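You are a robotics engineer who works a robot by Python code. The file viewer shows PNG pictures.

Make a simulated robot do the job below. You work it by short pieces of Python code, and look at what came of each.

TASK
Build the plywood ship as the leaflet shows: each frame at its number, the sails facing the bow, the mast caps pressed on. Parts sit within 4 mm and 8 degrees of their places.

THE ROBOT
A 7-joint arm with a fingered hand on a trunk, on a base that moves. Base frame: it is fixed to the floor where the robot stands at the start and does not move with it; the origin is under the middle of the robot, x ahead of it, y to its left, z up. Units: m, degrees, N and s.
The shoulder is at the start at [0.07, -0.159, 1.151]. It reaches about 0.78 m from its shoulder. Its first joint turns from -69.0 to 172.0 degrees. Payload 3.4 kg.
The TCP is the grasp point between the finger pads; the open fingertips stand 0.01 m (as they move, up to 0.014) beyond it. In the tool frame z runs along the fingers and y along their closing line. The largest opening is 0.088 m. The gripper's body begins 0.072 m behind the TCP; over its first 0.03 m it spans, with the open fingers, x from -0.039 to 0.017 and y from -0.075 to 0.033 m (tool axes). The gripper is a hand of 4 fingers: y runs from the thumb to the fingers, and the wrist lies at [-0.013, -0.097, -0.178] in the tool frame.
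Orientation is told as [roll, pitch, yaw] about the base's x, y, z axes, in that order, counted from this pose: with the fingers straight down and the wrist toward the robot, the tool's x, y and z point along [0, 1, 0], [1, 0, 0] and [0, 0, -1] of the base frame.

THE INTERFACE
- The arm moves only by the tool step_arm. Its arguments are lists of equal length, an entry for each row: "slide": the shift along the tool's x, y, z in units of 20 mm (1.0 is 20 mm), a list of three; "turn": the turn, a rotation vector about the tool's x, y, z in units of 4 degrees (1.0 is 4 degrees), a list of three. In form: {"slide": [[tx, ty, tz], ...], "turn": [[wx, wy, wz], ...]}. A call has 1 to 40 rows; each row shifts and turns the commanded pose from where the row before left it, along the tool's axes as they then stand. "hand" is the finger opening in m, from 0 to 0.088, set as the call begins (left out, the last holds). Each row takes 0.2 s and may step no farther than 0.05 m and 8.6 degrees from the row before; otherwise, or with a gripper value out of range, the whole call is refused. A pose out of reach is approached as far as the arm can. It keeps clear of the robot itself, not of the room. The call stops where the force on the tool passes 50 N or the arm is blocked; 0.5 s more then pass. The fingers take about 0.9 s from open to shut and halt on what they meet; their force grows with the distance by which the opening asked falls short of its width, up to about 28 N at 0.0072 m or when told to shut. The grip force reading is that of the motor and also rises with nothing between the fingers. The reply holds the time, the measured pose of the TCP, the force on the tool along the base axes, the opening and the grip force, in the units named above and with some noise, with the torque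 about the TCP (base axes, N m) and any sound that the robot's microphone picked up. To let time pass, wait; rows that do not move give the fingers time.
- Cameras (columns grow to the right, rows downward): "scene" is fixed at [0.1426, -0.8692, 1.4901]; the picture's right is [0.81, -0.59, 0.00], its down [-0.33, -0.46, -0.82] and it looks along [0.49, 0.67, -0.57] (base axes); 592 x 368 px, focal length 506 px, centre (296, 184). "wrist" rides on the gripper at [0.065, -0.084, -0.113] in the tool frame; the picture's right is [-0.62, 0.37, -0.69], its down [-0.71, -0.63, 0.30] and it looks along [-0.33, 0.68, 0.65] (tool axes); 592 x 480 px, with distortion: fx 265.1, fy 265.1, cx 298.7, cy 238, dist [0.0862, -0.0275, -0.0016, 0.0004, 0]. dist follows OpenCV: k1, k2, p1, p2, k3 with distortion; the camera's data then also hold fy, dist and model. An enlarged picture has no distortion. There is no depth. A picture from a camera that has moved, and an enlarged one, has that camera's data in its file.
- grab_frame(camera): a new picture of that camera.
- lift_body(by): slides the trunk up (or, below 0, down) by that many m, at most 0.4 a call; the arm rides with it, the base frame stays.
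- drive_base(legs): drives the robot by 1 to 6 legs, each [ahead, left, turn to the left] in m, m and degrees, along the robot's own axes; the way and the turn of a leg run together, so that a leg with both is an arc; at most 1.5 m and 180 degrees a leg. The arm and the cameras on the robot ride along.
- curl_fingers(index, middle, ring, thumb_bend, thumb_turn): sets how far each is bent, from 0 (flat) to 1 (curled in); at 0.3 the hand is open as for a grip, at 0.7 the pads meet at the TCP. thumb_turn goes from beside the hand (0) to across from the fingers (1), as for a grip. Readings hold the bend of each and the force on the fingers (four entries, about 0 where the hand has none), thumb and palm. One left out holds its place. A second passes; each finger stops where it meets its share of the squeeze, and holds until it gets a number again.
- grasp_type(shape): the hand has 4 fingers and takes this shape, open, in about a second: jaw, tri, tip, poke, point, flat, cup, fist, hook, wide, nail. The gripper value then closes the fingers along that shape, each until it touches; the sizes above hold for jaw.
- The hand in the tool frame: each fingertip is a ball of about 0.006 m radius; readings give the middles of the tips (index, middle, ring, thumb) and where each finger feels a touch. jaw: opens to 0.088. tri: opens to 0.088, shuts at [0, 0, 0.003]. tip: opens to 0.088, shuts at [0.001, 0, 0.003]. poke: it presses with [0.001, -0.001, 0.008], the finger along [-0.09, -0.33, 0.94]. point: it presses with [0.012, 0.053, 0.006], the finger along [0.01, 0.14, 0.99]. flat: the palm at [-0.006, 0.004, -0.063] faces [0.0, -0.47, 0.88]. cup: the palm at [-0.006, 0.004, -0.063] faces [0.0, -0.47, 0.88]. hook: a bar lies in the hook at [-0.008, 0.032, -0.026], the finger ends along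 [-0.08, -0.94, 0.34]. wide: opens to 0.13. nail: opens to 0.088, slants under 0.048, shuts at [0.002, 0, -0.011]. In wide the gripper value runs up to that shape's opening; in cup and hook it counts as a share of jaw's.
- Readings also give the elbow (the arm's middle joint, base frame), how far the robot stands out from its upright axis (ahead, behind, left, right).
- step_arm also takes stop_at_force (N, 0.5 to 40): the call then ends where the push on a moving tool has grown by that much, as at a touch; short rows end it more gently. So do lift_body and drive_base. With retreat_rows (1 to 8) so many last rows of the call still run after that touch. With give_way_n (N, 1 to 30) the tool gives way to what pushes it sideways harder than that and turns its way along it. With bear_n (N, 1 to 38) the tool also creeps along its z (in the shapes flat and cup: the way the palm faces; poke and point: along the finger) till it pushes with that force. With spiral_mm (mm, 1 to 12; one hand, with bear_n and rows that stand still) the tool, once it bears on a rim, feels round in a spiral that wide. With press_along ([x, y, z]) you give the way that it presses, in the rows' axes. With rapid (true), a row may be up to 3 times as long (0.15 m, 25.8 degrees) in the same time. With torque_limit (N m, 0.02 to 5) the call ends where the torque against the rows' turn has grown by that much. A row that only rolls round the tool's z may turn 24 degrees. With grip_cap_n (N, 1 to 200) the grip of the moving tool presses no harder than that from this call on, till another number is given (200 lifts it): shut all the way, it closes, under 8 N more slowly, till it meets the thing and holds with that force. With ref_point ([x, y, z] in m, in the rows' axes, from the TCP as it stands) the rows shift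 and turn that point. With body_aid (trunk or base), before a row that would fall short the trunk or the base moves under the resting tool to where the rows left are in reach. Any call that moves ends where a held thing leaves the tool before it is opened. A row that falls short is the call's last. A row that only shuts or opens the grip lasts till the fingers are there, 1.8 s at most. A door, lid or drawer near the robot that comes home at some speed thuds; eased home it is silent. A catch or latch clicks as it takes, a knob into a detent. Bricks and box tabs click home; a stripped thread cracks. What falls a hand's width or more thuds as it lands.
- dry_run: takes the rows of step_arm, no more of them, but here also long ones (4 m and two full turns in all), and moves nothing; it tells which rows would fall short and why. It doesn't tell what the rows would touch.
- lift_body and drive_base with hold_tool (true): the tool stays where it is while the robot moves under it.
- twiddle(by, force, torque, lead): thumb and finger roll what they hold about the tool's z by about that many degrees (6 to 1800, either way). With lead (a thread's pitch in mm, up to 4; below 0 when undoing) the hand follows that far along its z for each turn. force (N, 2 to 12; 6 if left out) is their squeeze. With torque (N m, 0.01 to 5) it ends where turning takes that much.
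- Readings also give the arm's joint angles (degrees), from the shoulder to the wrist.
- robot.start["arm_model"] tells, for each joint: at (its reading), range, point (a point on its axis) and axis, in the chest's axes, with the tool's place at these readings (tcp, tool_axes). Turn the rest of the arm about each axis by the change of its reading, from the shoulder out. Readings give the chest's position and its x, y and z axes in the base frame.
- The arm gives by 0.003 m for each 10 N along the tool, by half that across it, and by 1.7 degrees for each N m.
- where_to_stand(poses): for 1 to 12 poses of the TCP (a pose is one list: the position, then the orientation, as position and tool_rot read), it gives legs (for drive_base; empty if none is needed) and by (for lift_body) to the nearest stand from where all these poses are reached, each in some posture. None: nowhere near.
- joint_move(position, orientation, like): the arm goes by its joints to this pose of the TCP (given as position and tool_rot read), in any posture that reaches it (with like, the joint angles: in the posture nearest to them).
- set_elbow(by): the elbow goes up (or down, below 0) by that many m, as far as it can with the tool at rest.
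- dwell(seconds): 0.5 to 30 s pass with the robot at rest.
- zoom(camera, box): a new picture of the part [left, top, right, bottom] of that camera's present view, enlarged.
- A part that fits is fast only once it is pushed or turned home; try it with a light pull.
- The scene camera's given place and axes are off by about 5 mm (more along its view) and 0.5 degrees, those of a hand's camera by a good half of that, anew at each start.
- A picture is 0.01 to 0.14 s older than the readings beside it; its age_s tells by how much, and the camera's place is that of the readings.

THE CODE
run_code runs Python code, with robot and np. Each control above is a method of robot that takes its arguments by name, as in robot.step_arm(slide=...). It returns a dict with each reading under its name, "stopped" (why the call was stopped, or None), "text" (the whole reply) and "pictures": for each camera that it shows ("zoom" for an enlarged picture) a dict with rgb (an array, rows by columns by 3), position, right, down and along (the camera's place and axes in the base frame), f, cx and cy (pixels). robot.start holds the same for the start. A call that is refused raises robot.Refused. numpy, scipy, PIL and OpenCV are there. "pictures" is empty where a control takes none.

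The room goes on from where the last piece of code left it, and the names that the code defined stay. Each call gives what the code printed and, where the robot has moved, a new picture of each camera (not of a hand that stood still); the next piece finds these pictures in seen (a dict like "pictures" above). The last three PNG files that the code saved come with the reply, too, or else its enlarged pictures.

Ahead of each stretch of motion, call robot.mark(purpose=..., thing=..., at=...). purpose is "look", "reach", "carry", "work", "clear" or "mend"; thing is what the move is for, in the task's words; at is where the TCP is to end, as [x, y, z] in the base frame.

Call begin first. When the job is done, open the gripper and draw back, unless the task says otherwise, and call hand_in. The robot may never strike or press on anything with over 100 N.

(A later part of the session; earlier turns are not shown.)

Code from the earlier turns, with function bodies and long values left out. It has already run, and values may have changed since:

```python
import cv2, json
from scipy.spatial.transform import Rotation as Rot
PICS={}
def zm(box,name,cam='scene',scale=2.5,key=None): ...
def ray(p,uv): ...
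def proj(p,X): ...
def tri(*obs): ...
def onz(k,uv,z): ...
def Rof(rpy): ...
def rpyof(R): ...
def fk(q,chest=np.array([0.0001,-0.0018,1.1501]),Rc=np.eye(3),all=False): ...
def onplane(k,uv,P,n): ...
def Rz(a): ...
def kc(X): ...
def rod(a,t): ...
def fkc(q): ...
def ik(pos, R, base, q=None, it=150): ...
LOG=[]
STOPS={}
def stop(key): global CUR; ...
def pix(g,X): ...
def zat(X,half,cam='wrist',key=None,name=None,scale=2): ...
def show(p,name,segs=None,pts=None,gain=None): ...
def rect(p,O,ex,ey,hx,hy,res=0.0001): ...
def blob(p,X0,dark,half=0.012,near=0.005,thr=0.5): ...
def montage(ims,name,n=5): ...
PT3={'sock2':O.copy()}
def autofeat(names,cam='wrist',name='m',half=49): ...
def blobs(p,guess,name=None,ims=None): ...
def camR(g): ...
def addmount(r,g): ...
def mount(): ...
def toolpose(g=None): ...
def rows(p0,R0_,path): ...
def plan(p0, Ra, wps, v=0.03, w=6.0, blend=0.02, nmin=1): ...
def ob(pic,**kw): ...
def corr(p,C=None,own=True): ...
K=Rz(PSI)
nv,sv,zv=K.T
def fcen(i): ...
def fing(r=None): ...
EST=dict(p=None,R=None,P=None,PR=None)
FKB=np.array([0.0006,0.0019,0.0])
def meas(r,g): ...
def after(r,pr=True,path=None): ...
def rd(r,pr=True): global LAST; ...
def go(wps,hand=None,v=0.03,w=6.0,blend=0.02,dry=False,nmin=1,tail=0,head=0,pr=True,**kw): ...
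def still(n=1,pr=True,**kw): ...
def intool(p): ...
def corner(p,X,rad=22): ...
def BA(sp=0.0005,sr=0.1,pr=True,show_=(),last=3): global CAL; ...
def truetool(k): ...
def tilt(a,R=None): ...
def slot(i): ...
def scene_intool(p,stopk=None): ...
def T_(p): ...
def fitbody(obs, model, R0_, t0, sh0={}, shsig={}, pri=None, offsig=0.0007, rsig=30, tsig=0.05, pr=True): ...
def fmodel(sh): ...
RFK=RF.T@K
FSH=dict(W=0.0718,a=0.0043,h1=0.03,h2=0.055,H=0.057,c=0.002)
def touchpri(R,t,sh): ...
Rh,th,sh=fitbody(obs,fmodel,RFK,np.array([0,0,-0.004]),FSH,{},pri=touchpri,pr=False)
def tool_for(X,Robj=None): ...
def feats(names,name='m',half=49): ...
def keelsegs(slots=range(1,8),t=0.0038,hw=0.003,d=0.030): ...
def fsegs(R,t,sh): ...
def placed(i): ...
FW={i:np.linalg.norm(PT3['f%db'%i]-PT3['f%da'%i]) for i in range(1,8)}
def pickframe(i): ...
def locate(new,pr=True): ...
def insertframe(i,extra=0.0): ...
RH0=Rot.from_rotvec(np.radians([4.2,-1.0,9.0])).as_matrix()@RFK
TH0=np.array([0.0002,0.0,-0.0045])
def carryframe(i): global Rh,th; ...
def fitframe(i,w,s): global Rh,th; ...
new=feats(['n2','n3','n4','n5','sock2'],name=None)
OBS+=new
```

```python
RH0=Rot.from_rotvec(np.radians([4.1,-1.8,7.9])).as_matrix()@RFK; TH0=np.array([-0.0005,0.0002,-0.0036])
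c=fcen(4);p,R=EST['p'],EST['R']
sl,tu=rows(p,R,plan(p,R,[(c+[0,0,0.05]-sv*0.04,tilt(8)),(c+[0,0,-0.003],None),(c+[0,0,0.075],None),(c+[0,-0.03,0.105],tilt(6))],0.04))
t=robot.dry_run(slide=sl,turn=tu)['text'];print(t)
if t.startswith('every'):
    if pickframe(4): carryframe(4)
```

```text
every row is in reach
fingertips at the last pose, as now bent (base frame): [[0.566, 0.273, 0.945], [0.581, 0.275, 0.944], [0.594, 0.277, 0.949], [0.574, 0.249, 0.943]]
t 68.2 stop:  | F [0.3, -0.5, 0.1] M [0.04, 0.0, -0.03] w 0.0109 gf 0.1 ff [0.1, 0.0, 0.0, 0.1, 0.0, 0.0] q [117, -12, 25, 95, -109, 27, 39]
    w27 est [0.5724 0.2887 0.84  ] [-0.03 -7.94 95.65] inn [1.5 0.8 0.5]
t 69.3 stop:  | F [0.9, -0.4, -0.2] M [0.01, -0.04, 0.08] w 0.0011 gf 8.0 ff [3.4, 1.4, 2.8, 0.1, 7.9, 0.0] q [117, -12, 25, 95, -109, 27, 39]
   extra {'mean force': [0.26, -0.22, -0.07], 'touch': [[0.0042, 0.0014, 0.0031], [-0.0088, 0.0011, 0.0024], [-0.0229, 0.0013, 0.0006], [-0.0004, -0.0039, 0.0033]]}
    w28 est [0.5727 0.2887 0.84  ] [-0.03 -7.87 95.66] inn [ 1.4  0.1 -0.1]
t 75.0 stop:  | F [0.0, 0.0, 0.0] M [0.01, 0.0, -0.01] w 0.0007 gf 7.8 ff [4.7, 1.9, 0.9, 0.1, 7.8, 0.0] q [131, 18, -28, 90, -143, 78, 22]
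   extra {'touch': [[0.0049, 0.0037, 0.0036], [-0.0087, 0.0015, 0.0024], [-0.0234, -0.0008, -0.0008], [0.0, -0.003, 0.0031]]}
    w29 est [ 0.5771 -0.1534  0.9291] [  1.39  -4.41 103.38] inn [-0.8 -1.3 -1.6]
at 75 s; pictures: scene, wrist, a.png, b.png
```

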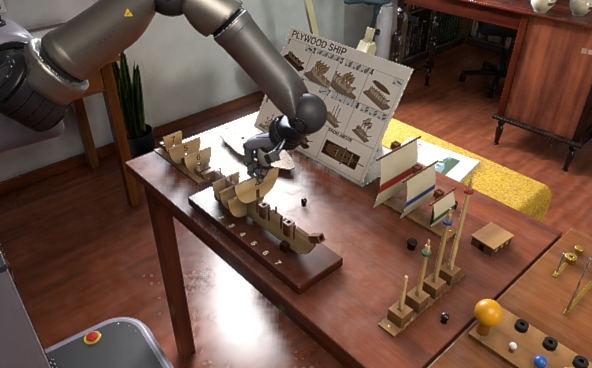

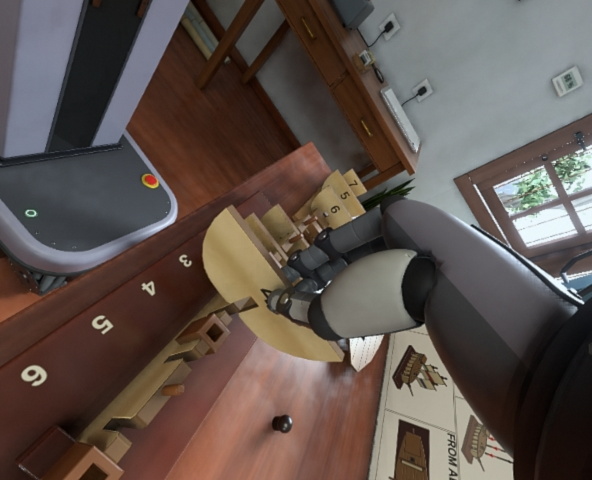

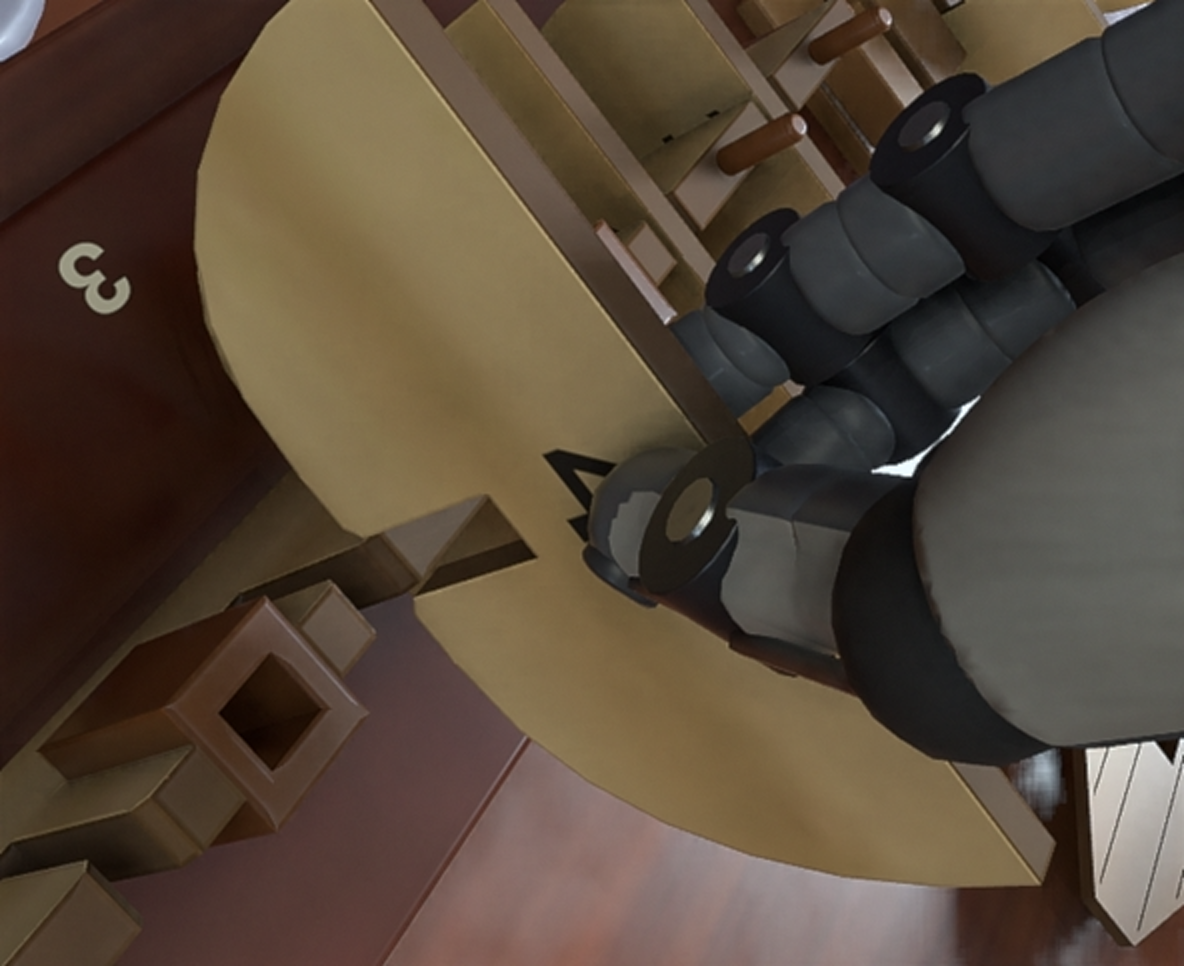

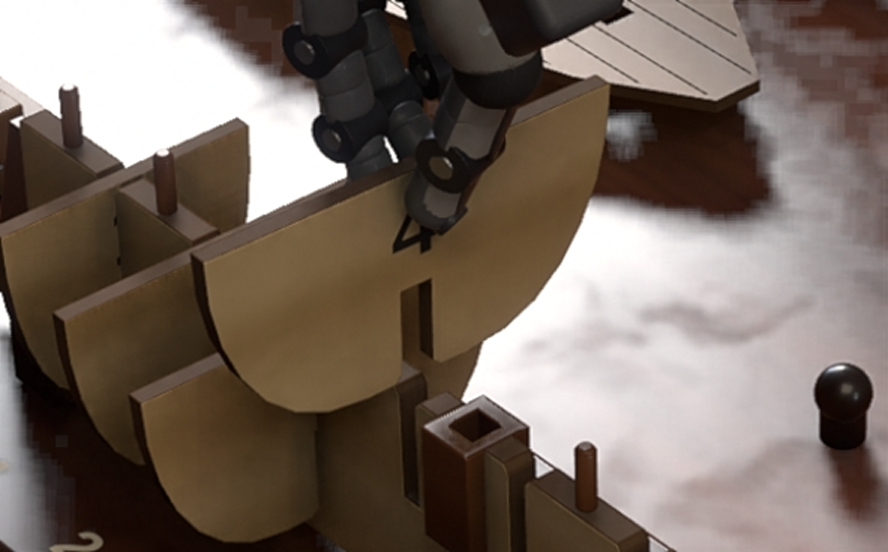

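```python
new=feats(['n3','n4','n5','n6','sock2'],name=None); locate(new); OBS+=new
ob(CUR+'_a',peg1t=(885,18),peg2t=(798,124))
PT3['cap1']=PT3['cap1']; zat(PT3['cap1'],49,key=CUR+'_cap1')
if fitframe(4,dict(TR=(1040,884),TRb=(1056,843),SL=(487,495),SR=(538,557),CR=(414,599),BR=(414,616),CL=(364,538),BL=(346,533),CRb=(439,567)),dict(TL=(204,263),TR=(610,83),SL=(401,291),SR=(431,278),CR=(434,359),BR=(441,363),CL=(402,374))): insertframe(4)
```

```text
n3 [-2.   0.1]; n4 [-2.1  0.4]; n5 [-2.1  0.5]; n6 [-2.1  0.7]; sock2 [-2.1 -0. ]; 
locate d [ 1.06 -0.67 -0.65] rot [-0.04 -0.1   0.03] res [0.3 0.5 0.3 0.2 0.7]
fit t [ 1.59  1.22 -2.59] sd [0.23 0.23 0.31] drot [ 3.53 -1.04  8.7 ] sd [0.31 0.26 0.25] off [-0.1  0.1 -0.1] {'W': np.float64(109.75), 'h2': np.float64(52.5), 'H': np.float64(54.45)} rms 0.61 max 1.9
frame in keel coords [-1.78 -0.7  60.57] [ 0.67  0.62 -0.92]
max px 3.3
t 77.9 stop:  | F [-0.1, -0.5, 0.6] M [-0.02, 0.01, 0.02] w 0.0004 gf 7.9 ff [4.7, 2.0, 1.0, 0.0, 9.0, 0.1] q [124, 18, -25, 89, -141, 73, 19]
   extra {'touch': [[0.005, 0.0027, 0.0031], [-0.0085, 0.0011, 0.0021], [-0.0225, -0.0006, -0.0002], [-0.0009, -0.0027, 0.0033]]}
    w30 est [ 0.5796 -0.1527  0.8828] [  0.88  -3.51 104.38] inn [-1.5  1.9 -0.1]
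frame in keel coords [-0.3  0.5 14.9]
t 80.9 stop:  | F [0.3, -0.4, 0.4] M [0.01, -0.01, -0.01] w 0.0109 gf 0.1 ff [0.0, 0.0, 0.0, 0.0, 0.0, 0.0] q [129, 16, -28, 91, -142, 76, 21]
    w31 est [ 0.5791 -0.1526  0.9178] [  0.97  -3.47 104.38] inn [-1.9  0.3 -0. ]
n3 [-1.4 -3.8]; n4 [-2.4  0.9]; n5 [-2.5  0.8]; n6 [-2.5  0.7]; 
locate d [ 0.35 -0.52  0.68] rot [ 0.01 -0.    0.04] res [5.4 0.7 0.4 0.3]
at 81 s; pictures: scene, wrist, a.png
```

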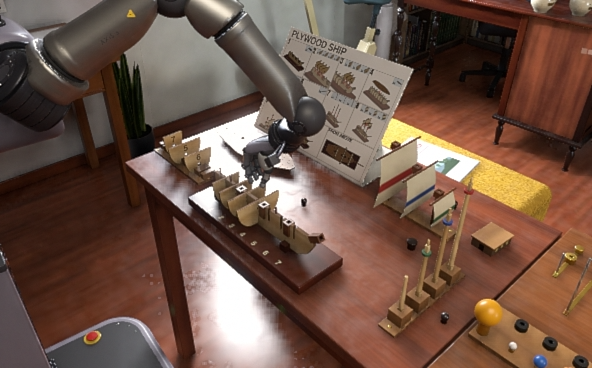

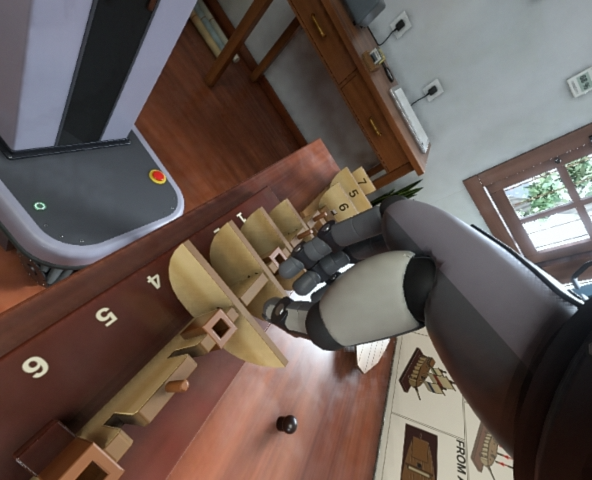

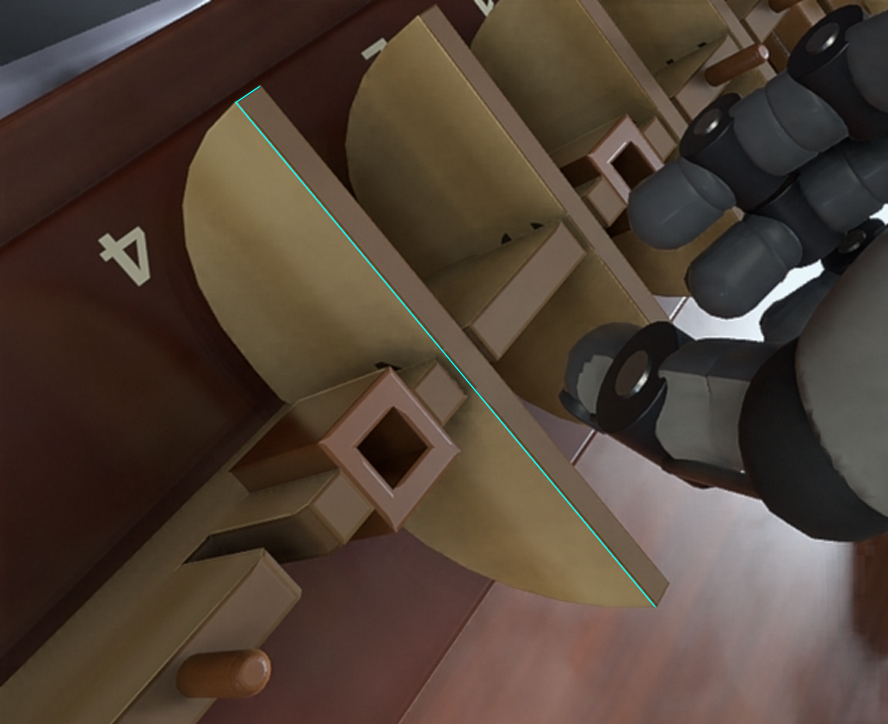

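```python
RH0=Rot.from_rotvec(np.radians([4.0,-1.4,8.3])).as_matrix()@RFK; TH0=np.array([0.0,0.0005,-0.0033])
def carryframe(i):
    global Rh,th
    Rh,th=RH0,TH0
    robot.mark(purpose='carry',thing='frame %d'%i,at=(slot(i)+[0,0,0.01]).tolist())
    p0=EST['p'].copy(); b=tool_for(slot(i)+[0,0,0.080]+sv*0.004);c=tool_for(slot(i)+[0,0,0.063])
    top=np.r_[p0[:2]-sv[:2]*0.03,0.948]
    go([(p0+[0,0,0.03],None),(p0+[0,0,0.075],None),(top,tilt(6)),b,c],v=0.026,blend=0.012)
    zat(EST['p']+[0,0,-0.016],104,name='a',key=CUR+'_a'); zat(EST['p']+[0,0,-0.025],48,cam='scene',key='s'+CUR,name='b',scale=1.5)
if pickframe(5): carryframe(5)
```

```text
t 85.6 stop:  | F [0.4, 0.0, -0.1] M [-0.03, -0.02, -0.02] w 0.0109 gf 0.2 ff [0.0, 0.1, 0.1, 0.1, 0.1, 0.1] q [121, -8, 12, 103, -104, 40, 28]
    w33 est [0.5803 0.1989 0.84  ] [ 0.15 -8.1  95.67] inn [-1.1  1.2  0.4]
t 86.7 stop:  | F [0.5, -1.2, -0.2] M [-0.03, -0.03, 0.02] w 0.0003 gf 8.3 ff [3.3, 1.9, 2.6, 0.1, 8.6, 0.0] q [121, -8, 12, 103, -104, 40, 28]
   extra {'mean force': [-0.01, 0.05, 0.54], 'touch': [[0.0051, 0.0024, 0.0034], [-0.0086, 0.0014, 0.0031], [-0.0233, 0.0012, 0.0002], [0.0004, -0.0043, 0.003]]}
    w34 est [0.5802 0.199  0.8399] [ 0.21 -8.13 95.67] inn [-0.6  0.4 -0.3]
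t 91.6 stop:  | F [0.8, 0.8, -0.8] M [-0.01, 0.01, -0.05] w 0.0007 gf 7.1 ff [4.6, 1.6, 0.9, 0.1, 7.1, 0.1] q [128, 21, -30, 83, -144, 82, 20]
   extra {'touch': [[0.0067, 0.0033, 0.0033], [-0.0088, 0.0008, 0.003], [-0.0228, 0.0002, 0.0001], [0.0002, -0.0033, 0.0032]]}
    w35 est [ 0.5811 -0.1907  0.9259] [  0.91  -4.27 104.04] inn [-0.8 -0.1 -4.6]
at 92 s; pictures: scene, wrist, a.png, b.png
```

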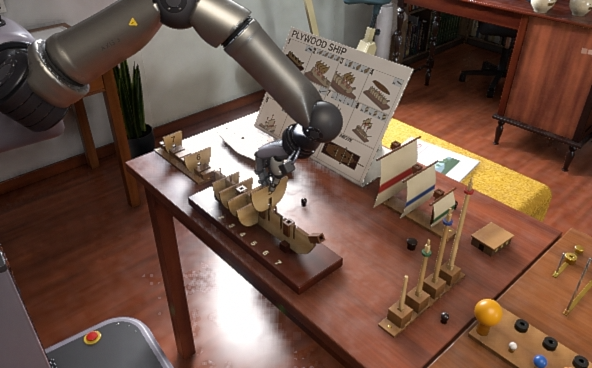

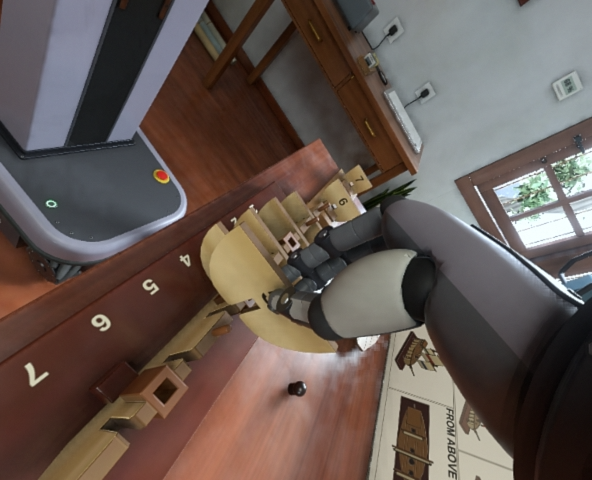

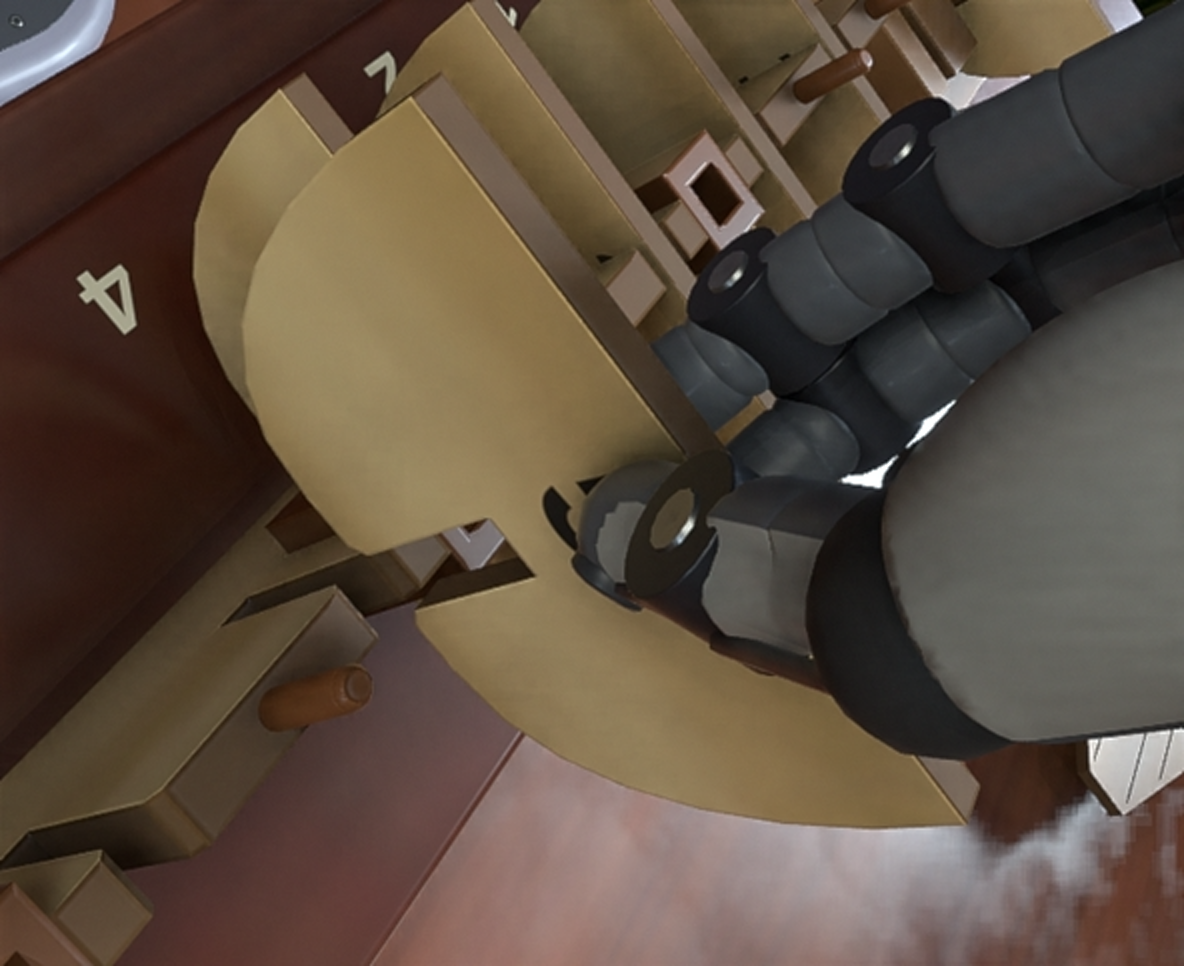

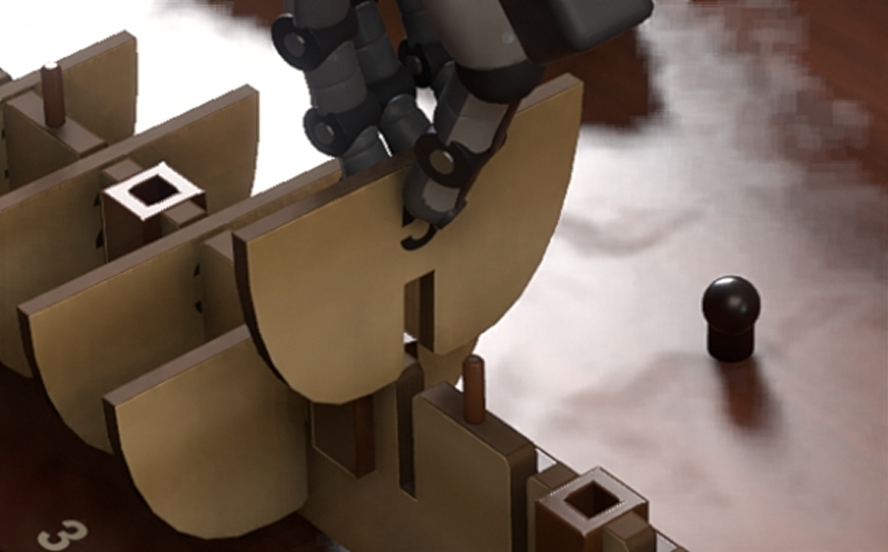

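```python
g=robot.grab_frame(camera='wrist')['pictures']['wrist']
print(g['position'],STOPS[CUR]['cam']['position'],PICS[CUR+'_a']['position'],LAST['position'],toolpose(g)[0],LAST['chest position'],LAST['trunk travel left (down, up)'])
a=cv2.cvtColor(g['rgb'],cv2.COLOR_RGB2GRAY)[200:480,0:200].astype(np.float32);b=cv2.cvtColor(STOPS[CUR]['cam']['rgb'],cv2.COLOR_RGB2GRAY)[200:480,0:200].astype(np.float32)
print(cv2.phaseCorrelate(a,b))
print([(l['t'],l['chest position'][2]) for l in LOG[-12:]])
new=feats(['n4','n5','n6','n7','sock3','sock1'],name='m'); locate(new)
```

```text
[ 0.5417 -0.2964  1.0333] [ 0.5417 -0.2964  1.0333] [ 0.5417 -0.2964  1.0333] [0.5815, -0.1899, 0.9253] [ 0.5806 -0.1914  0.926 ] [0.1747, 0.1331, 1.1503] [-0.773, 0.067]
((0.0031041524985226943, 0.0020654668462043446), 0.9990775928563542)
[(59.8, 1.1506), (62.7, 1.1506), (66.4, 1.1519), (68.2, 1.1519), (69.3, 1.1519), (75.0, 1.1504), (77.9, 1.1504), (80.9, 1.1504), (84.0, 1.1497), (85.6, 1.1497), (86.7, 1.1496), (91.6, 1.1503)]
n4 [-1.1 -0.3]; n5 [-1.2 -0.2]; n6 [-1.2 -0.2]; n7 [-1.3 -0.1]; sock3 [-1.2 -0.4]; sock1 [-0.7 -0.7]; 
locate d [ 0.45 -0.45  0.51] rot [-0.01 -0.09  0.07] res [0.5 0.3 0.3 0.5 0.4 1. ]
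at 92 s; pictures: m.png
```

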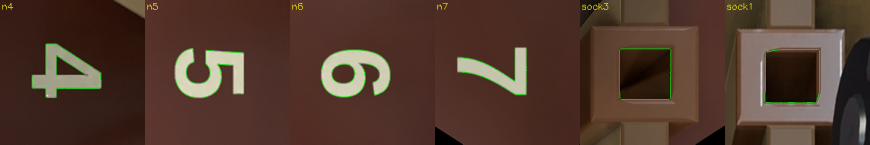

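```python
OBS+=new[:5]
ob(CUR+'_a',peg2t=(867,62),peg3t=(358,685))
zat(PT3['cap1'],49,key=CUR+'_cap1')
if fitframe(5,dict(TL=(412,95),TLb=(441,73),TR=(968,825),TRb=(979,787),SL=(489,517),SR=(536,576),CR=(416,610),BR=(416,625),CL=(371,556),BL=(353,551)),dict(TL=(244,242),TR=(583,81),SL=(405,283),SR=(434,269),CR=(435,352),BR=(442,355),CL=(405,366))): insertframe(5)
```

```text
fit t [-0.56  0.95 -2.75] sd [0.18 0.21 0.3 ] drot [3.81 0.15 7.81] sd [0.22 0.23 0.24] off [-0.1  0.2 -0.2] {'W': np.float64(93.29), 'h2': np.float64(52.32), 'H': np.float64(54.31)} rms 0.74 max 2.3
frame in keel coords [ 0.06  0.04 58.62] [0.27 1.29 0.68]
max px 4.1
t 94.5 stop: stopped in row 12: the force on the tool changed by as much as was asked; the commanded po | F [-0.2, -0.4, 0.4] M [0.04, 0.02, -0.01] w 0.0014 gf 8.1 ff [4.8, 2.2, 1.0, 0.0, 8.1, 0.0] q [123, 22, -28, 82, -142, 79, 18]
   extra {'touch': [[0.0062, 0.0029, 0.0025], [-0.0094, 0.001, 0.001], [-0.0231, -0.002, -0.0003], [-0.0014, -0.0032, 0.0022]]}
    w36 est [ 0.5822 -0.1912  0.8902] [ -0.37  -3.8  103.55] inn [ 2.9 -0.   0. ]
frame in keel coords [ 0.6 -0.1 22.5]
t 97.2 stop:  | F [0.5, 0.3, 0.7] M [-0.01, -0.04, 0.0] w 0.0136 gf 0.1 ff [0.1, 0.1, 0.0, 0.1, 0.0, 0.1] q [128, 20, -31, 84, -142, 81, 19]
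    w37 est [ 0.5819 -0.1909  0.9255] [ -0.35  -3.81 103.56] inn [-1.3  1.1  0.5]
n4 [-2.3  1.7]; n5 [-2.4  1.7]; n6 [-2.5  1.7]; n7 [-2.5  1.7]; 
locate d [0.69 0.08 0.24] rot [ 0.   -0.03  0.03] res [0.3 0.1 0.2 0.2]
at 97 s; pictures: scene, wrist, a.png
```

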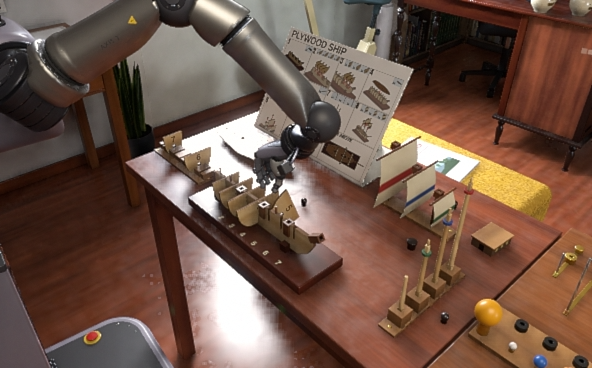

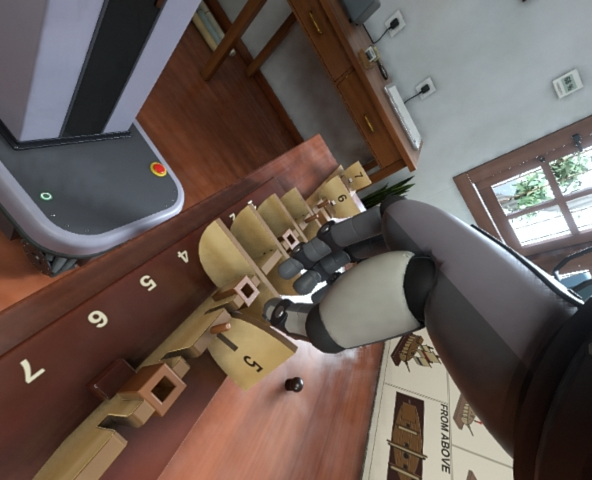

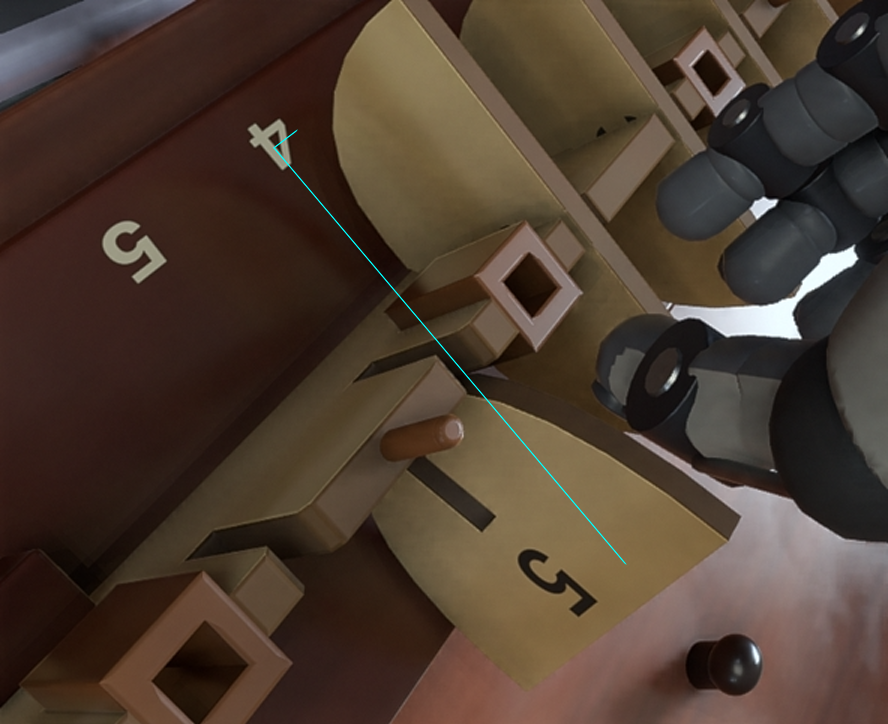

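```python
X=slot(5)+nv*0.04+[0,0,-0.02]
zat(X,62,key='w37_f',name='a'); zat(X,40,cam='scene',key='s37_f',name='b')
for l in LOG[-3:]: print(l['position'],l['tool_rot'],l['chest position'],l['joint angles'],l.get('sound'))
print(LAST['text'][-300:])
```

```text
[0.5815, -0.1899, 0.9253] [0.8, -4.3, 104.1] [0.1747, 0.1331, 1.1503] [127.6, 20.8, -30.4, 83.1, -144.0, 82.3, 20.3] None
[0.5848, -0.1919, 0.8909] [-0.3, -3.8, 103.6] [0.1747, 0.1331, 1.1503] [122.6, 22.3, -28.5, 81.7, -141.7, 78.6, 17.9] None
[0.5816, -0.191, 0.9257] [-0.3, -3.8, 103.6] [0.1746, 0.1331, 1.1503] [127.9, 20.1, -31.3, 84.2, -142.3, 81.4, 18.9] None
w a turn about the tool's z of: [180.0, -120.0]
trunk travel left (down, up): [-0.774, 0.066]
robot x, y, heading: [0.175, 0.1351, 0.4]
stands out: [0.495, 0.243, 0.251, 0.491]
chest position: [0.1746, 0.1331, 1.1503]
chest axes: [[1.0, 0.004, -0.0006], [-0.004, 1.0, 0.0014], [0.0006, -0.0014, 1.0]]
at 97 s; pictures: a.png, b.png
```

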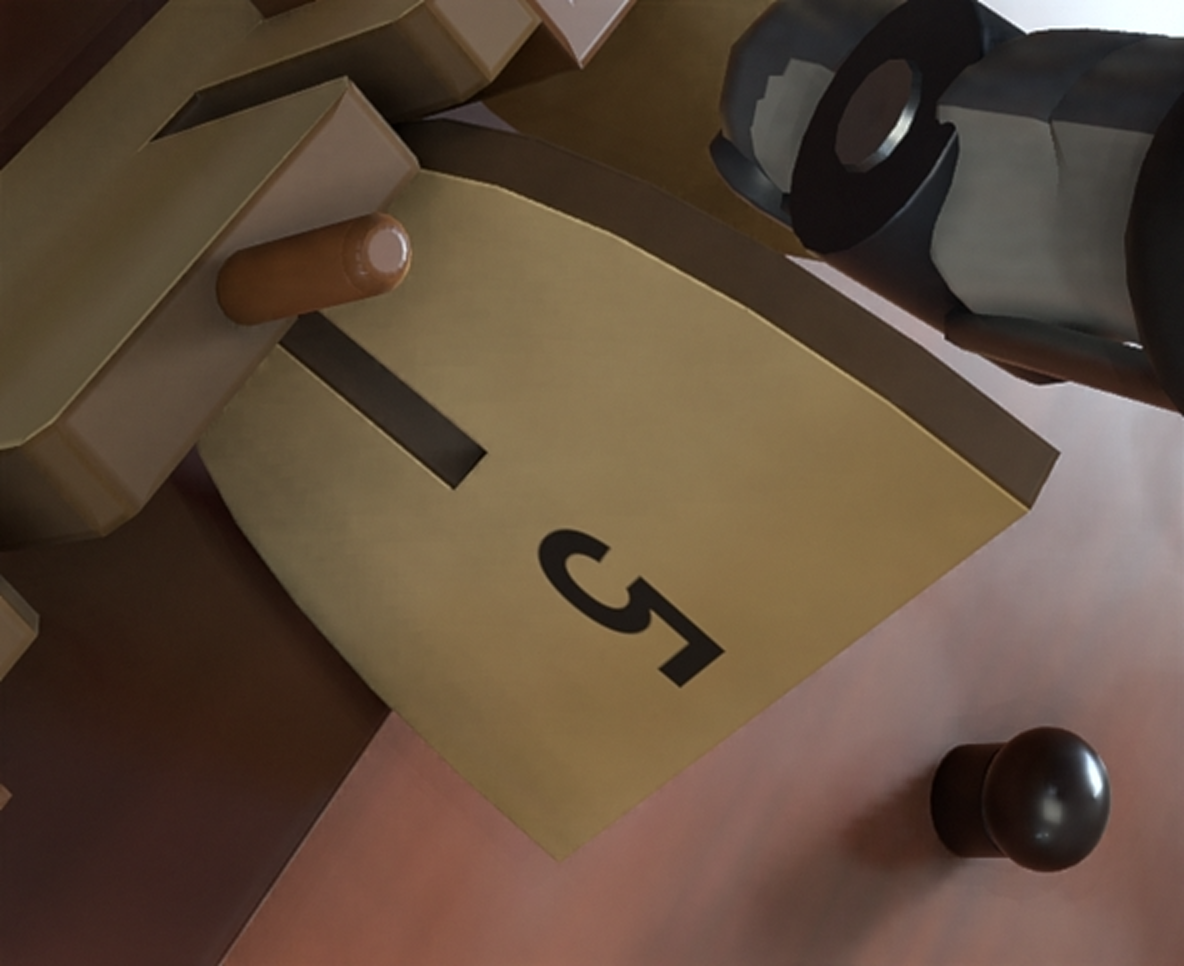

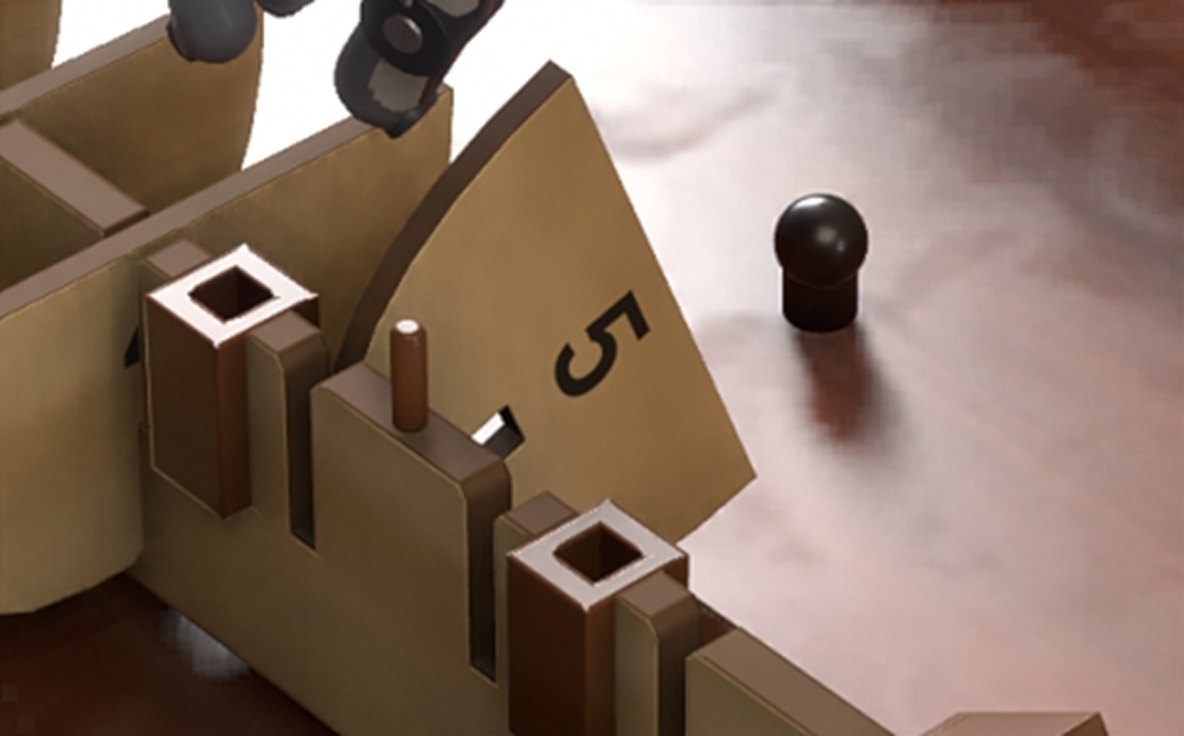

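```python
obs=[(corr(PICS['w37_f']),0,dict(TL=(1029,511),TLb=(1059,454),TR=(559,862),SL=(487,453),SR=(454,490))),(corr(PICS['s37_f']),1,dict(TL=(574,78),TLb=(552,61),TR=(756,477),SL=(506,405),SR=(524,441)))]
R5,t5,sh5=fitbody(obs,fmodel,Rot.from_rotvec(sv*np.radians(70)).as_matrix()@K,slot(5)+nv*0.06+[0,0,-0.02],dict(FSH,W=FW[5]),{})
print('keel coords',K.T@(t5-slot(5))*1000,np.degrees(Rot.from_matrix(K.T@R5).as_rotvec()))
M=fmodel(sh5)
for n in M: print(n,(K.T@(R5@M[n]+t5-slot(5))*1000).round(1))
print('normal',K.T@R5[:,1])
```

```text
fit t [ 643.58 -184.15  853.27] sd [0.39 0.47 0.76] drot [-0.09 -1.41 -1.48] sd [0.2  0.13 0.28] off [-0.1  0.2  0.1] {} rms 0.37 max 0.8
keel coords [ 61.9885  -0.0153 -17.2949] [ 0.7013 68.6038 -1.4311]
TL [44.9 -1.9 26.2]
TLb [45.   3.1 26.2]
TR [ 78.9  -3.1 -60.8]
TRb [ 79.1   1.9 -60.8]
SL [ 32.2  -1.8 -24.2]
SR [ 35.4  -1.9 -32.4]
CL [ 11.5  -1.3 -32.4]
CR [ 14.7  -1.4 -40.5]
CRb [ 14.8   3.6 -40.5]
BL [  9.   -1.2 -31.2]
BR [ 13.6  -1.4 -43.1]
normal [ 0.0259  0.9997 -0.0037]
at 97 s; pictures: none, as the robot has not moved
```

```python
ims=[cv2.resize(STOPS[k]['cam']['rgb'][200:420,120:380],None,fx=2.5,fy=2.5,interpolation=cv2.INTER_CUBIC) for k in('w35','w36','w30','w24')]
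montage(ims,'a',2)
for k in ['w35','w36','w37']:
    r=STOPS[k]['rd'];pf,Rf=fk(r['joint angles'],np.array(r['chest position']),np.array(r['chest axes']).T)
    print(k,toolpose(STOPS[k]['cam'])[0],r['position'],pf-FKB)
```

```text
w35 [ 0.5806 -0.1914  0.926 ] [0.5815, -0.1899, 0.9253] [ 0.5796 -0.1921  0.9261]
w36 [ 0.5841 -0.1904  0.8895] [0.5848, -0.1919, 0.8909] [ 0.5826 -0.1927  0.8908]
w37 [ 0.5803 -0.1892  0.9257] [0.5816, -0.191, 0.9257] [ 0.5809 -0.1919  0.9258]
at 97 s; pictures: a.png
```

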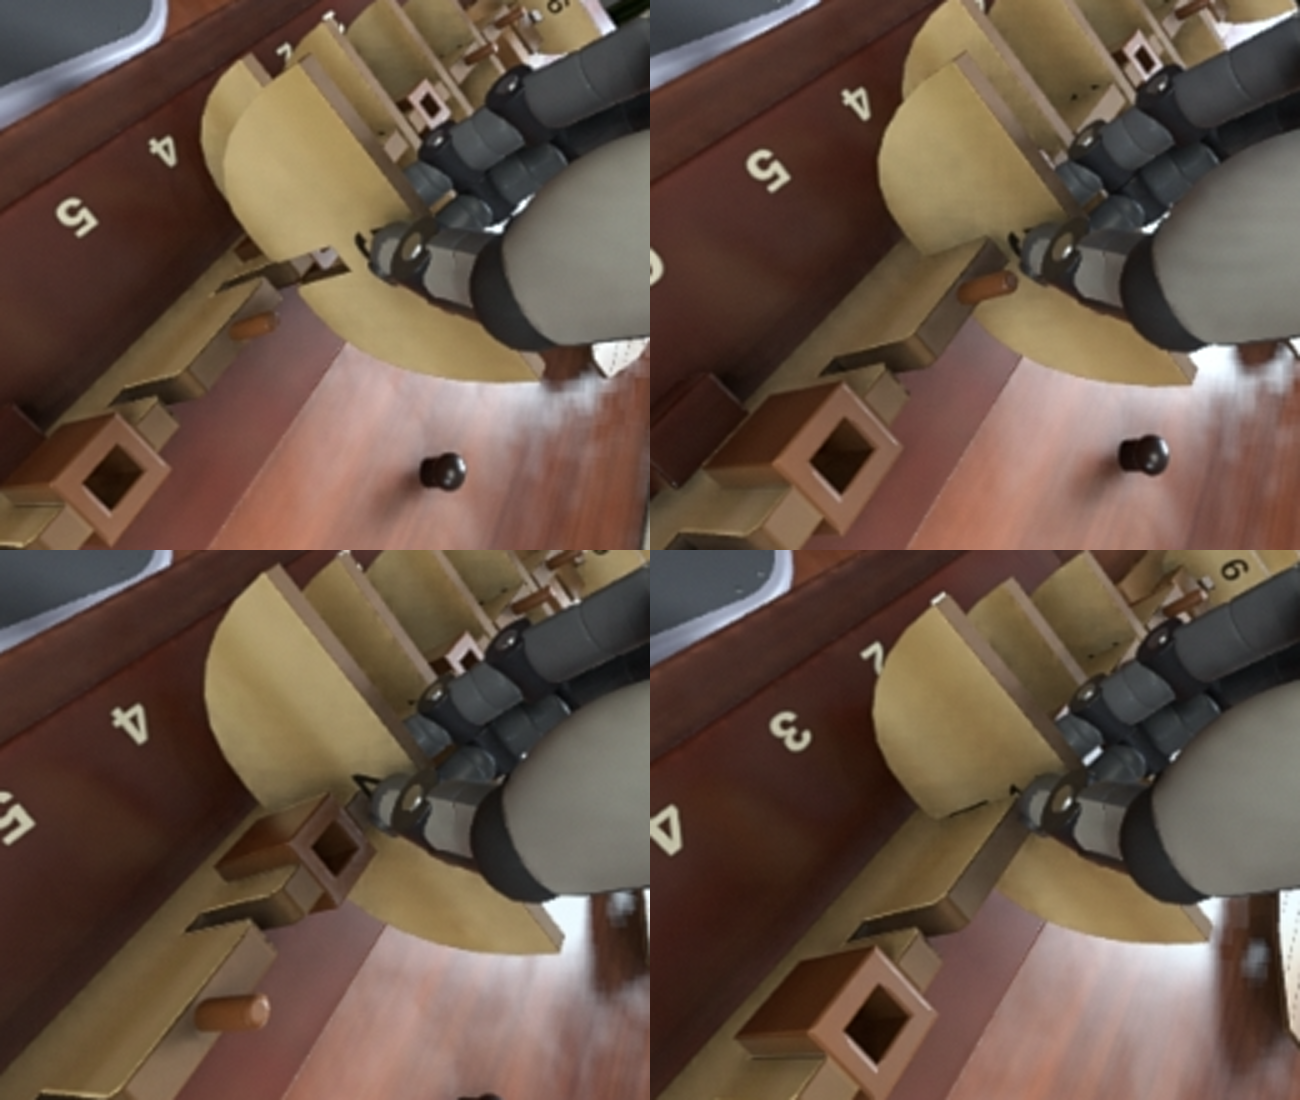

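```python
def Rax(ax,a): return Rot.from_rotvec(np.array(ax,float)*np.radians(a)).as_matrix()
G5=t5+R5@np.array([-0.019,0,-0.021])-sv*0.0012
RG=Rax(sv,25)@tilt(8)@Rax([0,0,1],1)
up=Rax(sv,25)@zv
print(K.T@(G5-slot(5))*1000,rpyof(RG))
Rh=Rax([1,0,0],-4)@Rax([0,0,1],8)@RG.T@R5; th=RG.T@(t5-G5)
print(rpyof(tool_for(slot(5))[1]))
wps=[(slot(5)+nv*0.05+[0,0,0.062],Rax(sv,20)@tilt(7)),(G5+up*0.052,RG),(G5,None),(G5+[0,0,0.07],None),tool_for(slot(5)+[0,0,0.09]),tool_for(slot(5)+[0,0,0.012])]
go(wps,dry=True)
```

```text
[35.5144 -0.4915 -7.265 ] [25.3269 -6.8193 91.3898]
[-44.0225   3.245  104.2371]
26 every row is in reach
at 97 s; pictures: scene, wrist
```

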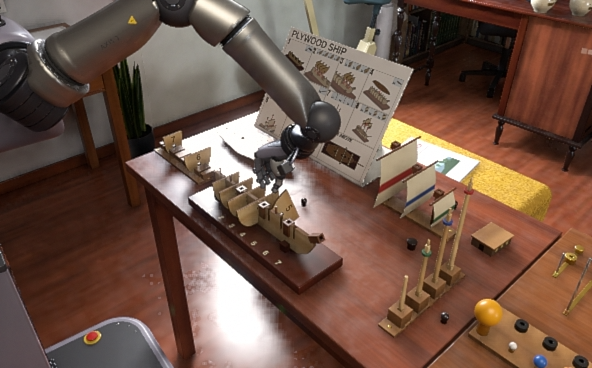

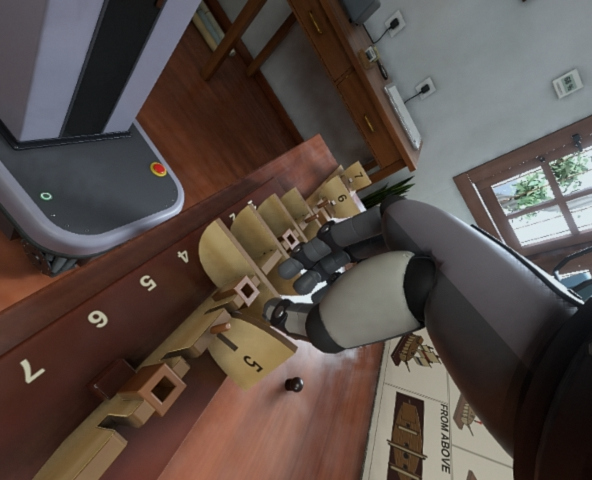

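```python
robot.mark(purpose='mend',thing='frame 5',at=G5.tolist())
go(wps[:2],hand=0.019,v=0.015,w=4,blend=0.008,tail=2); fing()
new=feats(['n4','n5','n6','n7','sock2','sock3'],name='m'); locate(new)
print('err',K.T@(EST['p']-wps[1][0])*1000)
p=zat(G5+[0,0,0.015],100,key=CUR+'_a',scale=1.5); show(corr(p),'a',segs=fsegs(R5,t5,sh5))
```

```text
t 99.9 stop:  | F [0.7, -0.6, 0.2] M [0.02, 0.04, 0.01] w 0.0196 gf 0.0 ff [0.0, 0.0, 0.1, 0.0, 0.0, 0.0] q [97, 23, -25, 34, -135, 111, 59]
   extra {'mean force': [0.0, -0.24, 0.26]}
    w38 est [ 0.6394 -0.185   0.9105] [25.41 -6.94 91.36] inn [0.9 0.2 0.4]
   tips [[0.0055, 0.0161, 0.0026], [-0.0087, 0.0147, 0.003], [-0.0242, 0.0162, -0.0007], [0.0004, -0.0168, 0.0019]] ff [0.0, 0.0, 0.1, 0.0, 0.0, 0.0] {}
n4 [0.1 0.5]; n5 [0.1 0.6]; n6 [0.2 0.7]; n7 [0.2 0.9]; sock2 [0.5 0. ]; sock3 [0.4 0.2]; 
locate d [-0.09 -0.03  0.91] rot [-0.07 -0.05  0.04] res [0.6 0.4 0.4 0.6 0.5 0.6]
err [0.1391 0.013  1.0099]
at 100 s; pictures: scene, wrist, m.png, a.png
```

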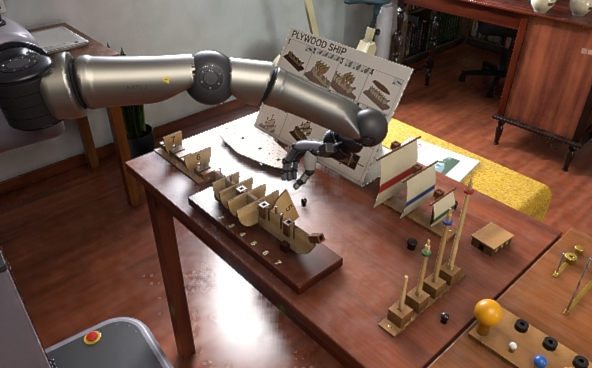

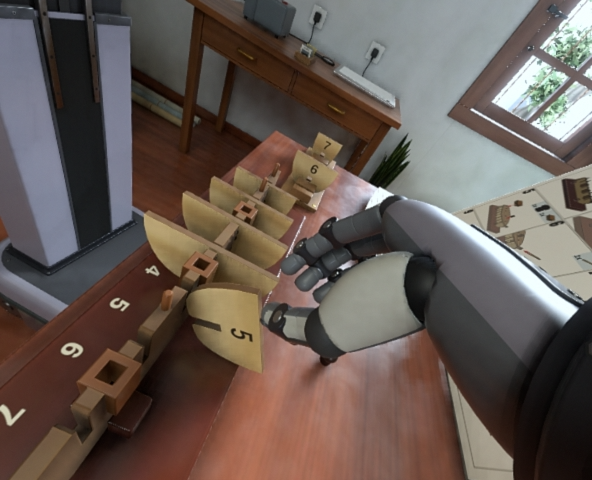

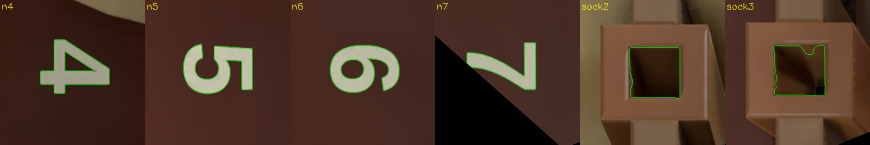

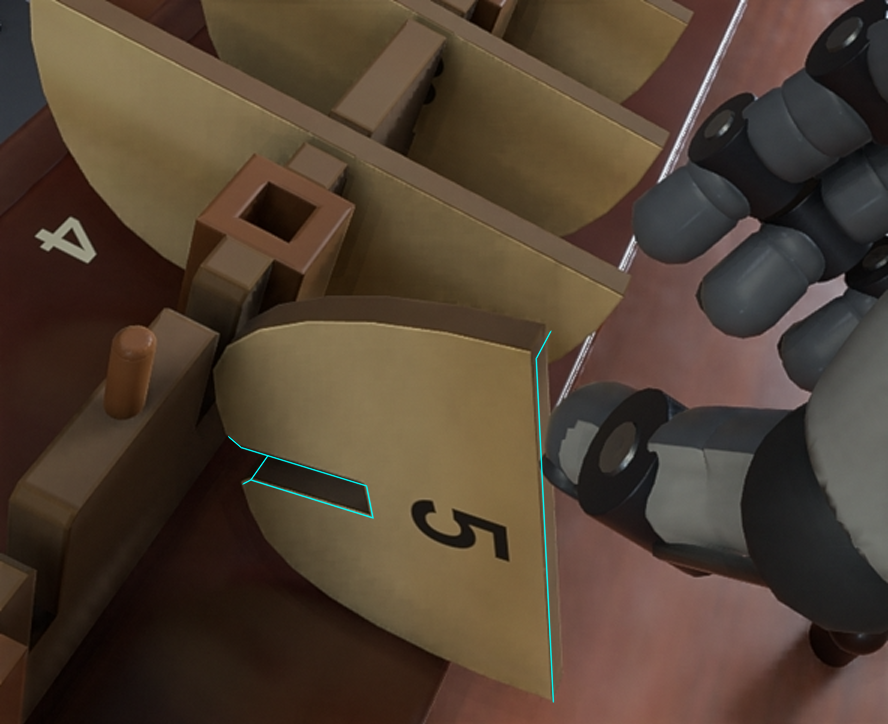

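```python
go([(G5,RG)],hand=0.016,v=0.005,stop_at_force=2.5); fing()
print('err',K.T@(EST['p']-G5)*1000)
p=zat(G5+[0,0,0.0],100,key=CUR+'_a',scale=1.5); show(corr(p),'a',segs=fsegs(R5,t5,sh5))
```

```text
t 102.9 stop:  | F [0.0, -0.7, 0.3] M [0.0, -0.01, 0.01] w 0.0166 gf 0.0 ff [0.1, 0.0, 0.0, 0.1, 0.2, 0.0] q [94, 23, -25, 39, -134, 105, 53]
    w39 est [ 0.6173 -0.1875  0.863 ] [25.42 -6.91 91.32] inn [ 0.1 -0.9 -1.2]
   tips [[0.005, 0.0145, 0.003], [-0.0091, 0.0145, 0.0025], [-0.0233, 0.0139, 0.0006], [-0.0003, -0.0145, 0.0027]] ff [0.1, 0.0, 0.0, 0.1, 0.2, 0.0] {}
err [ 0.0101 -0.2337 -0.2925]
at 103 s; pictures: scene, wrist, a.png
```

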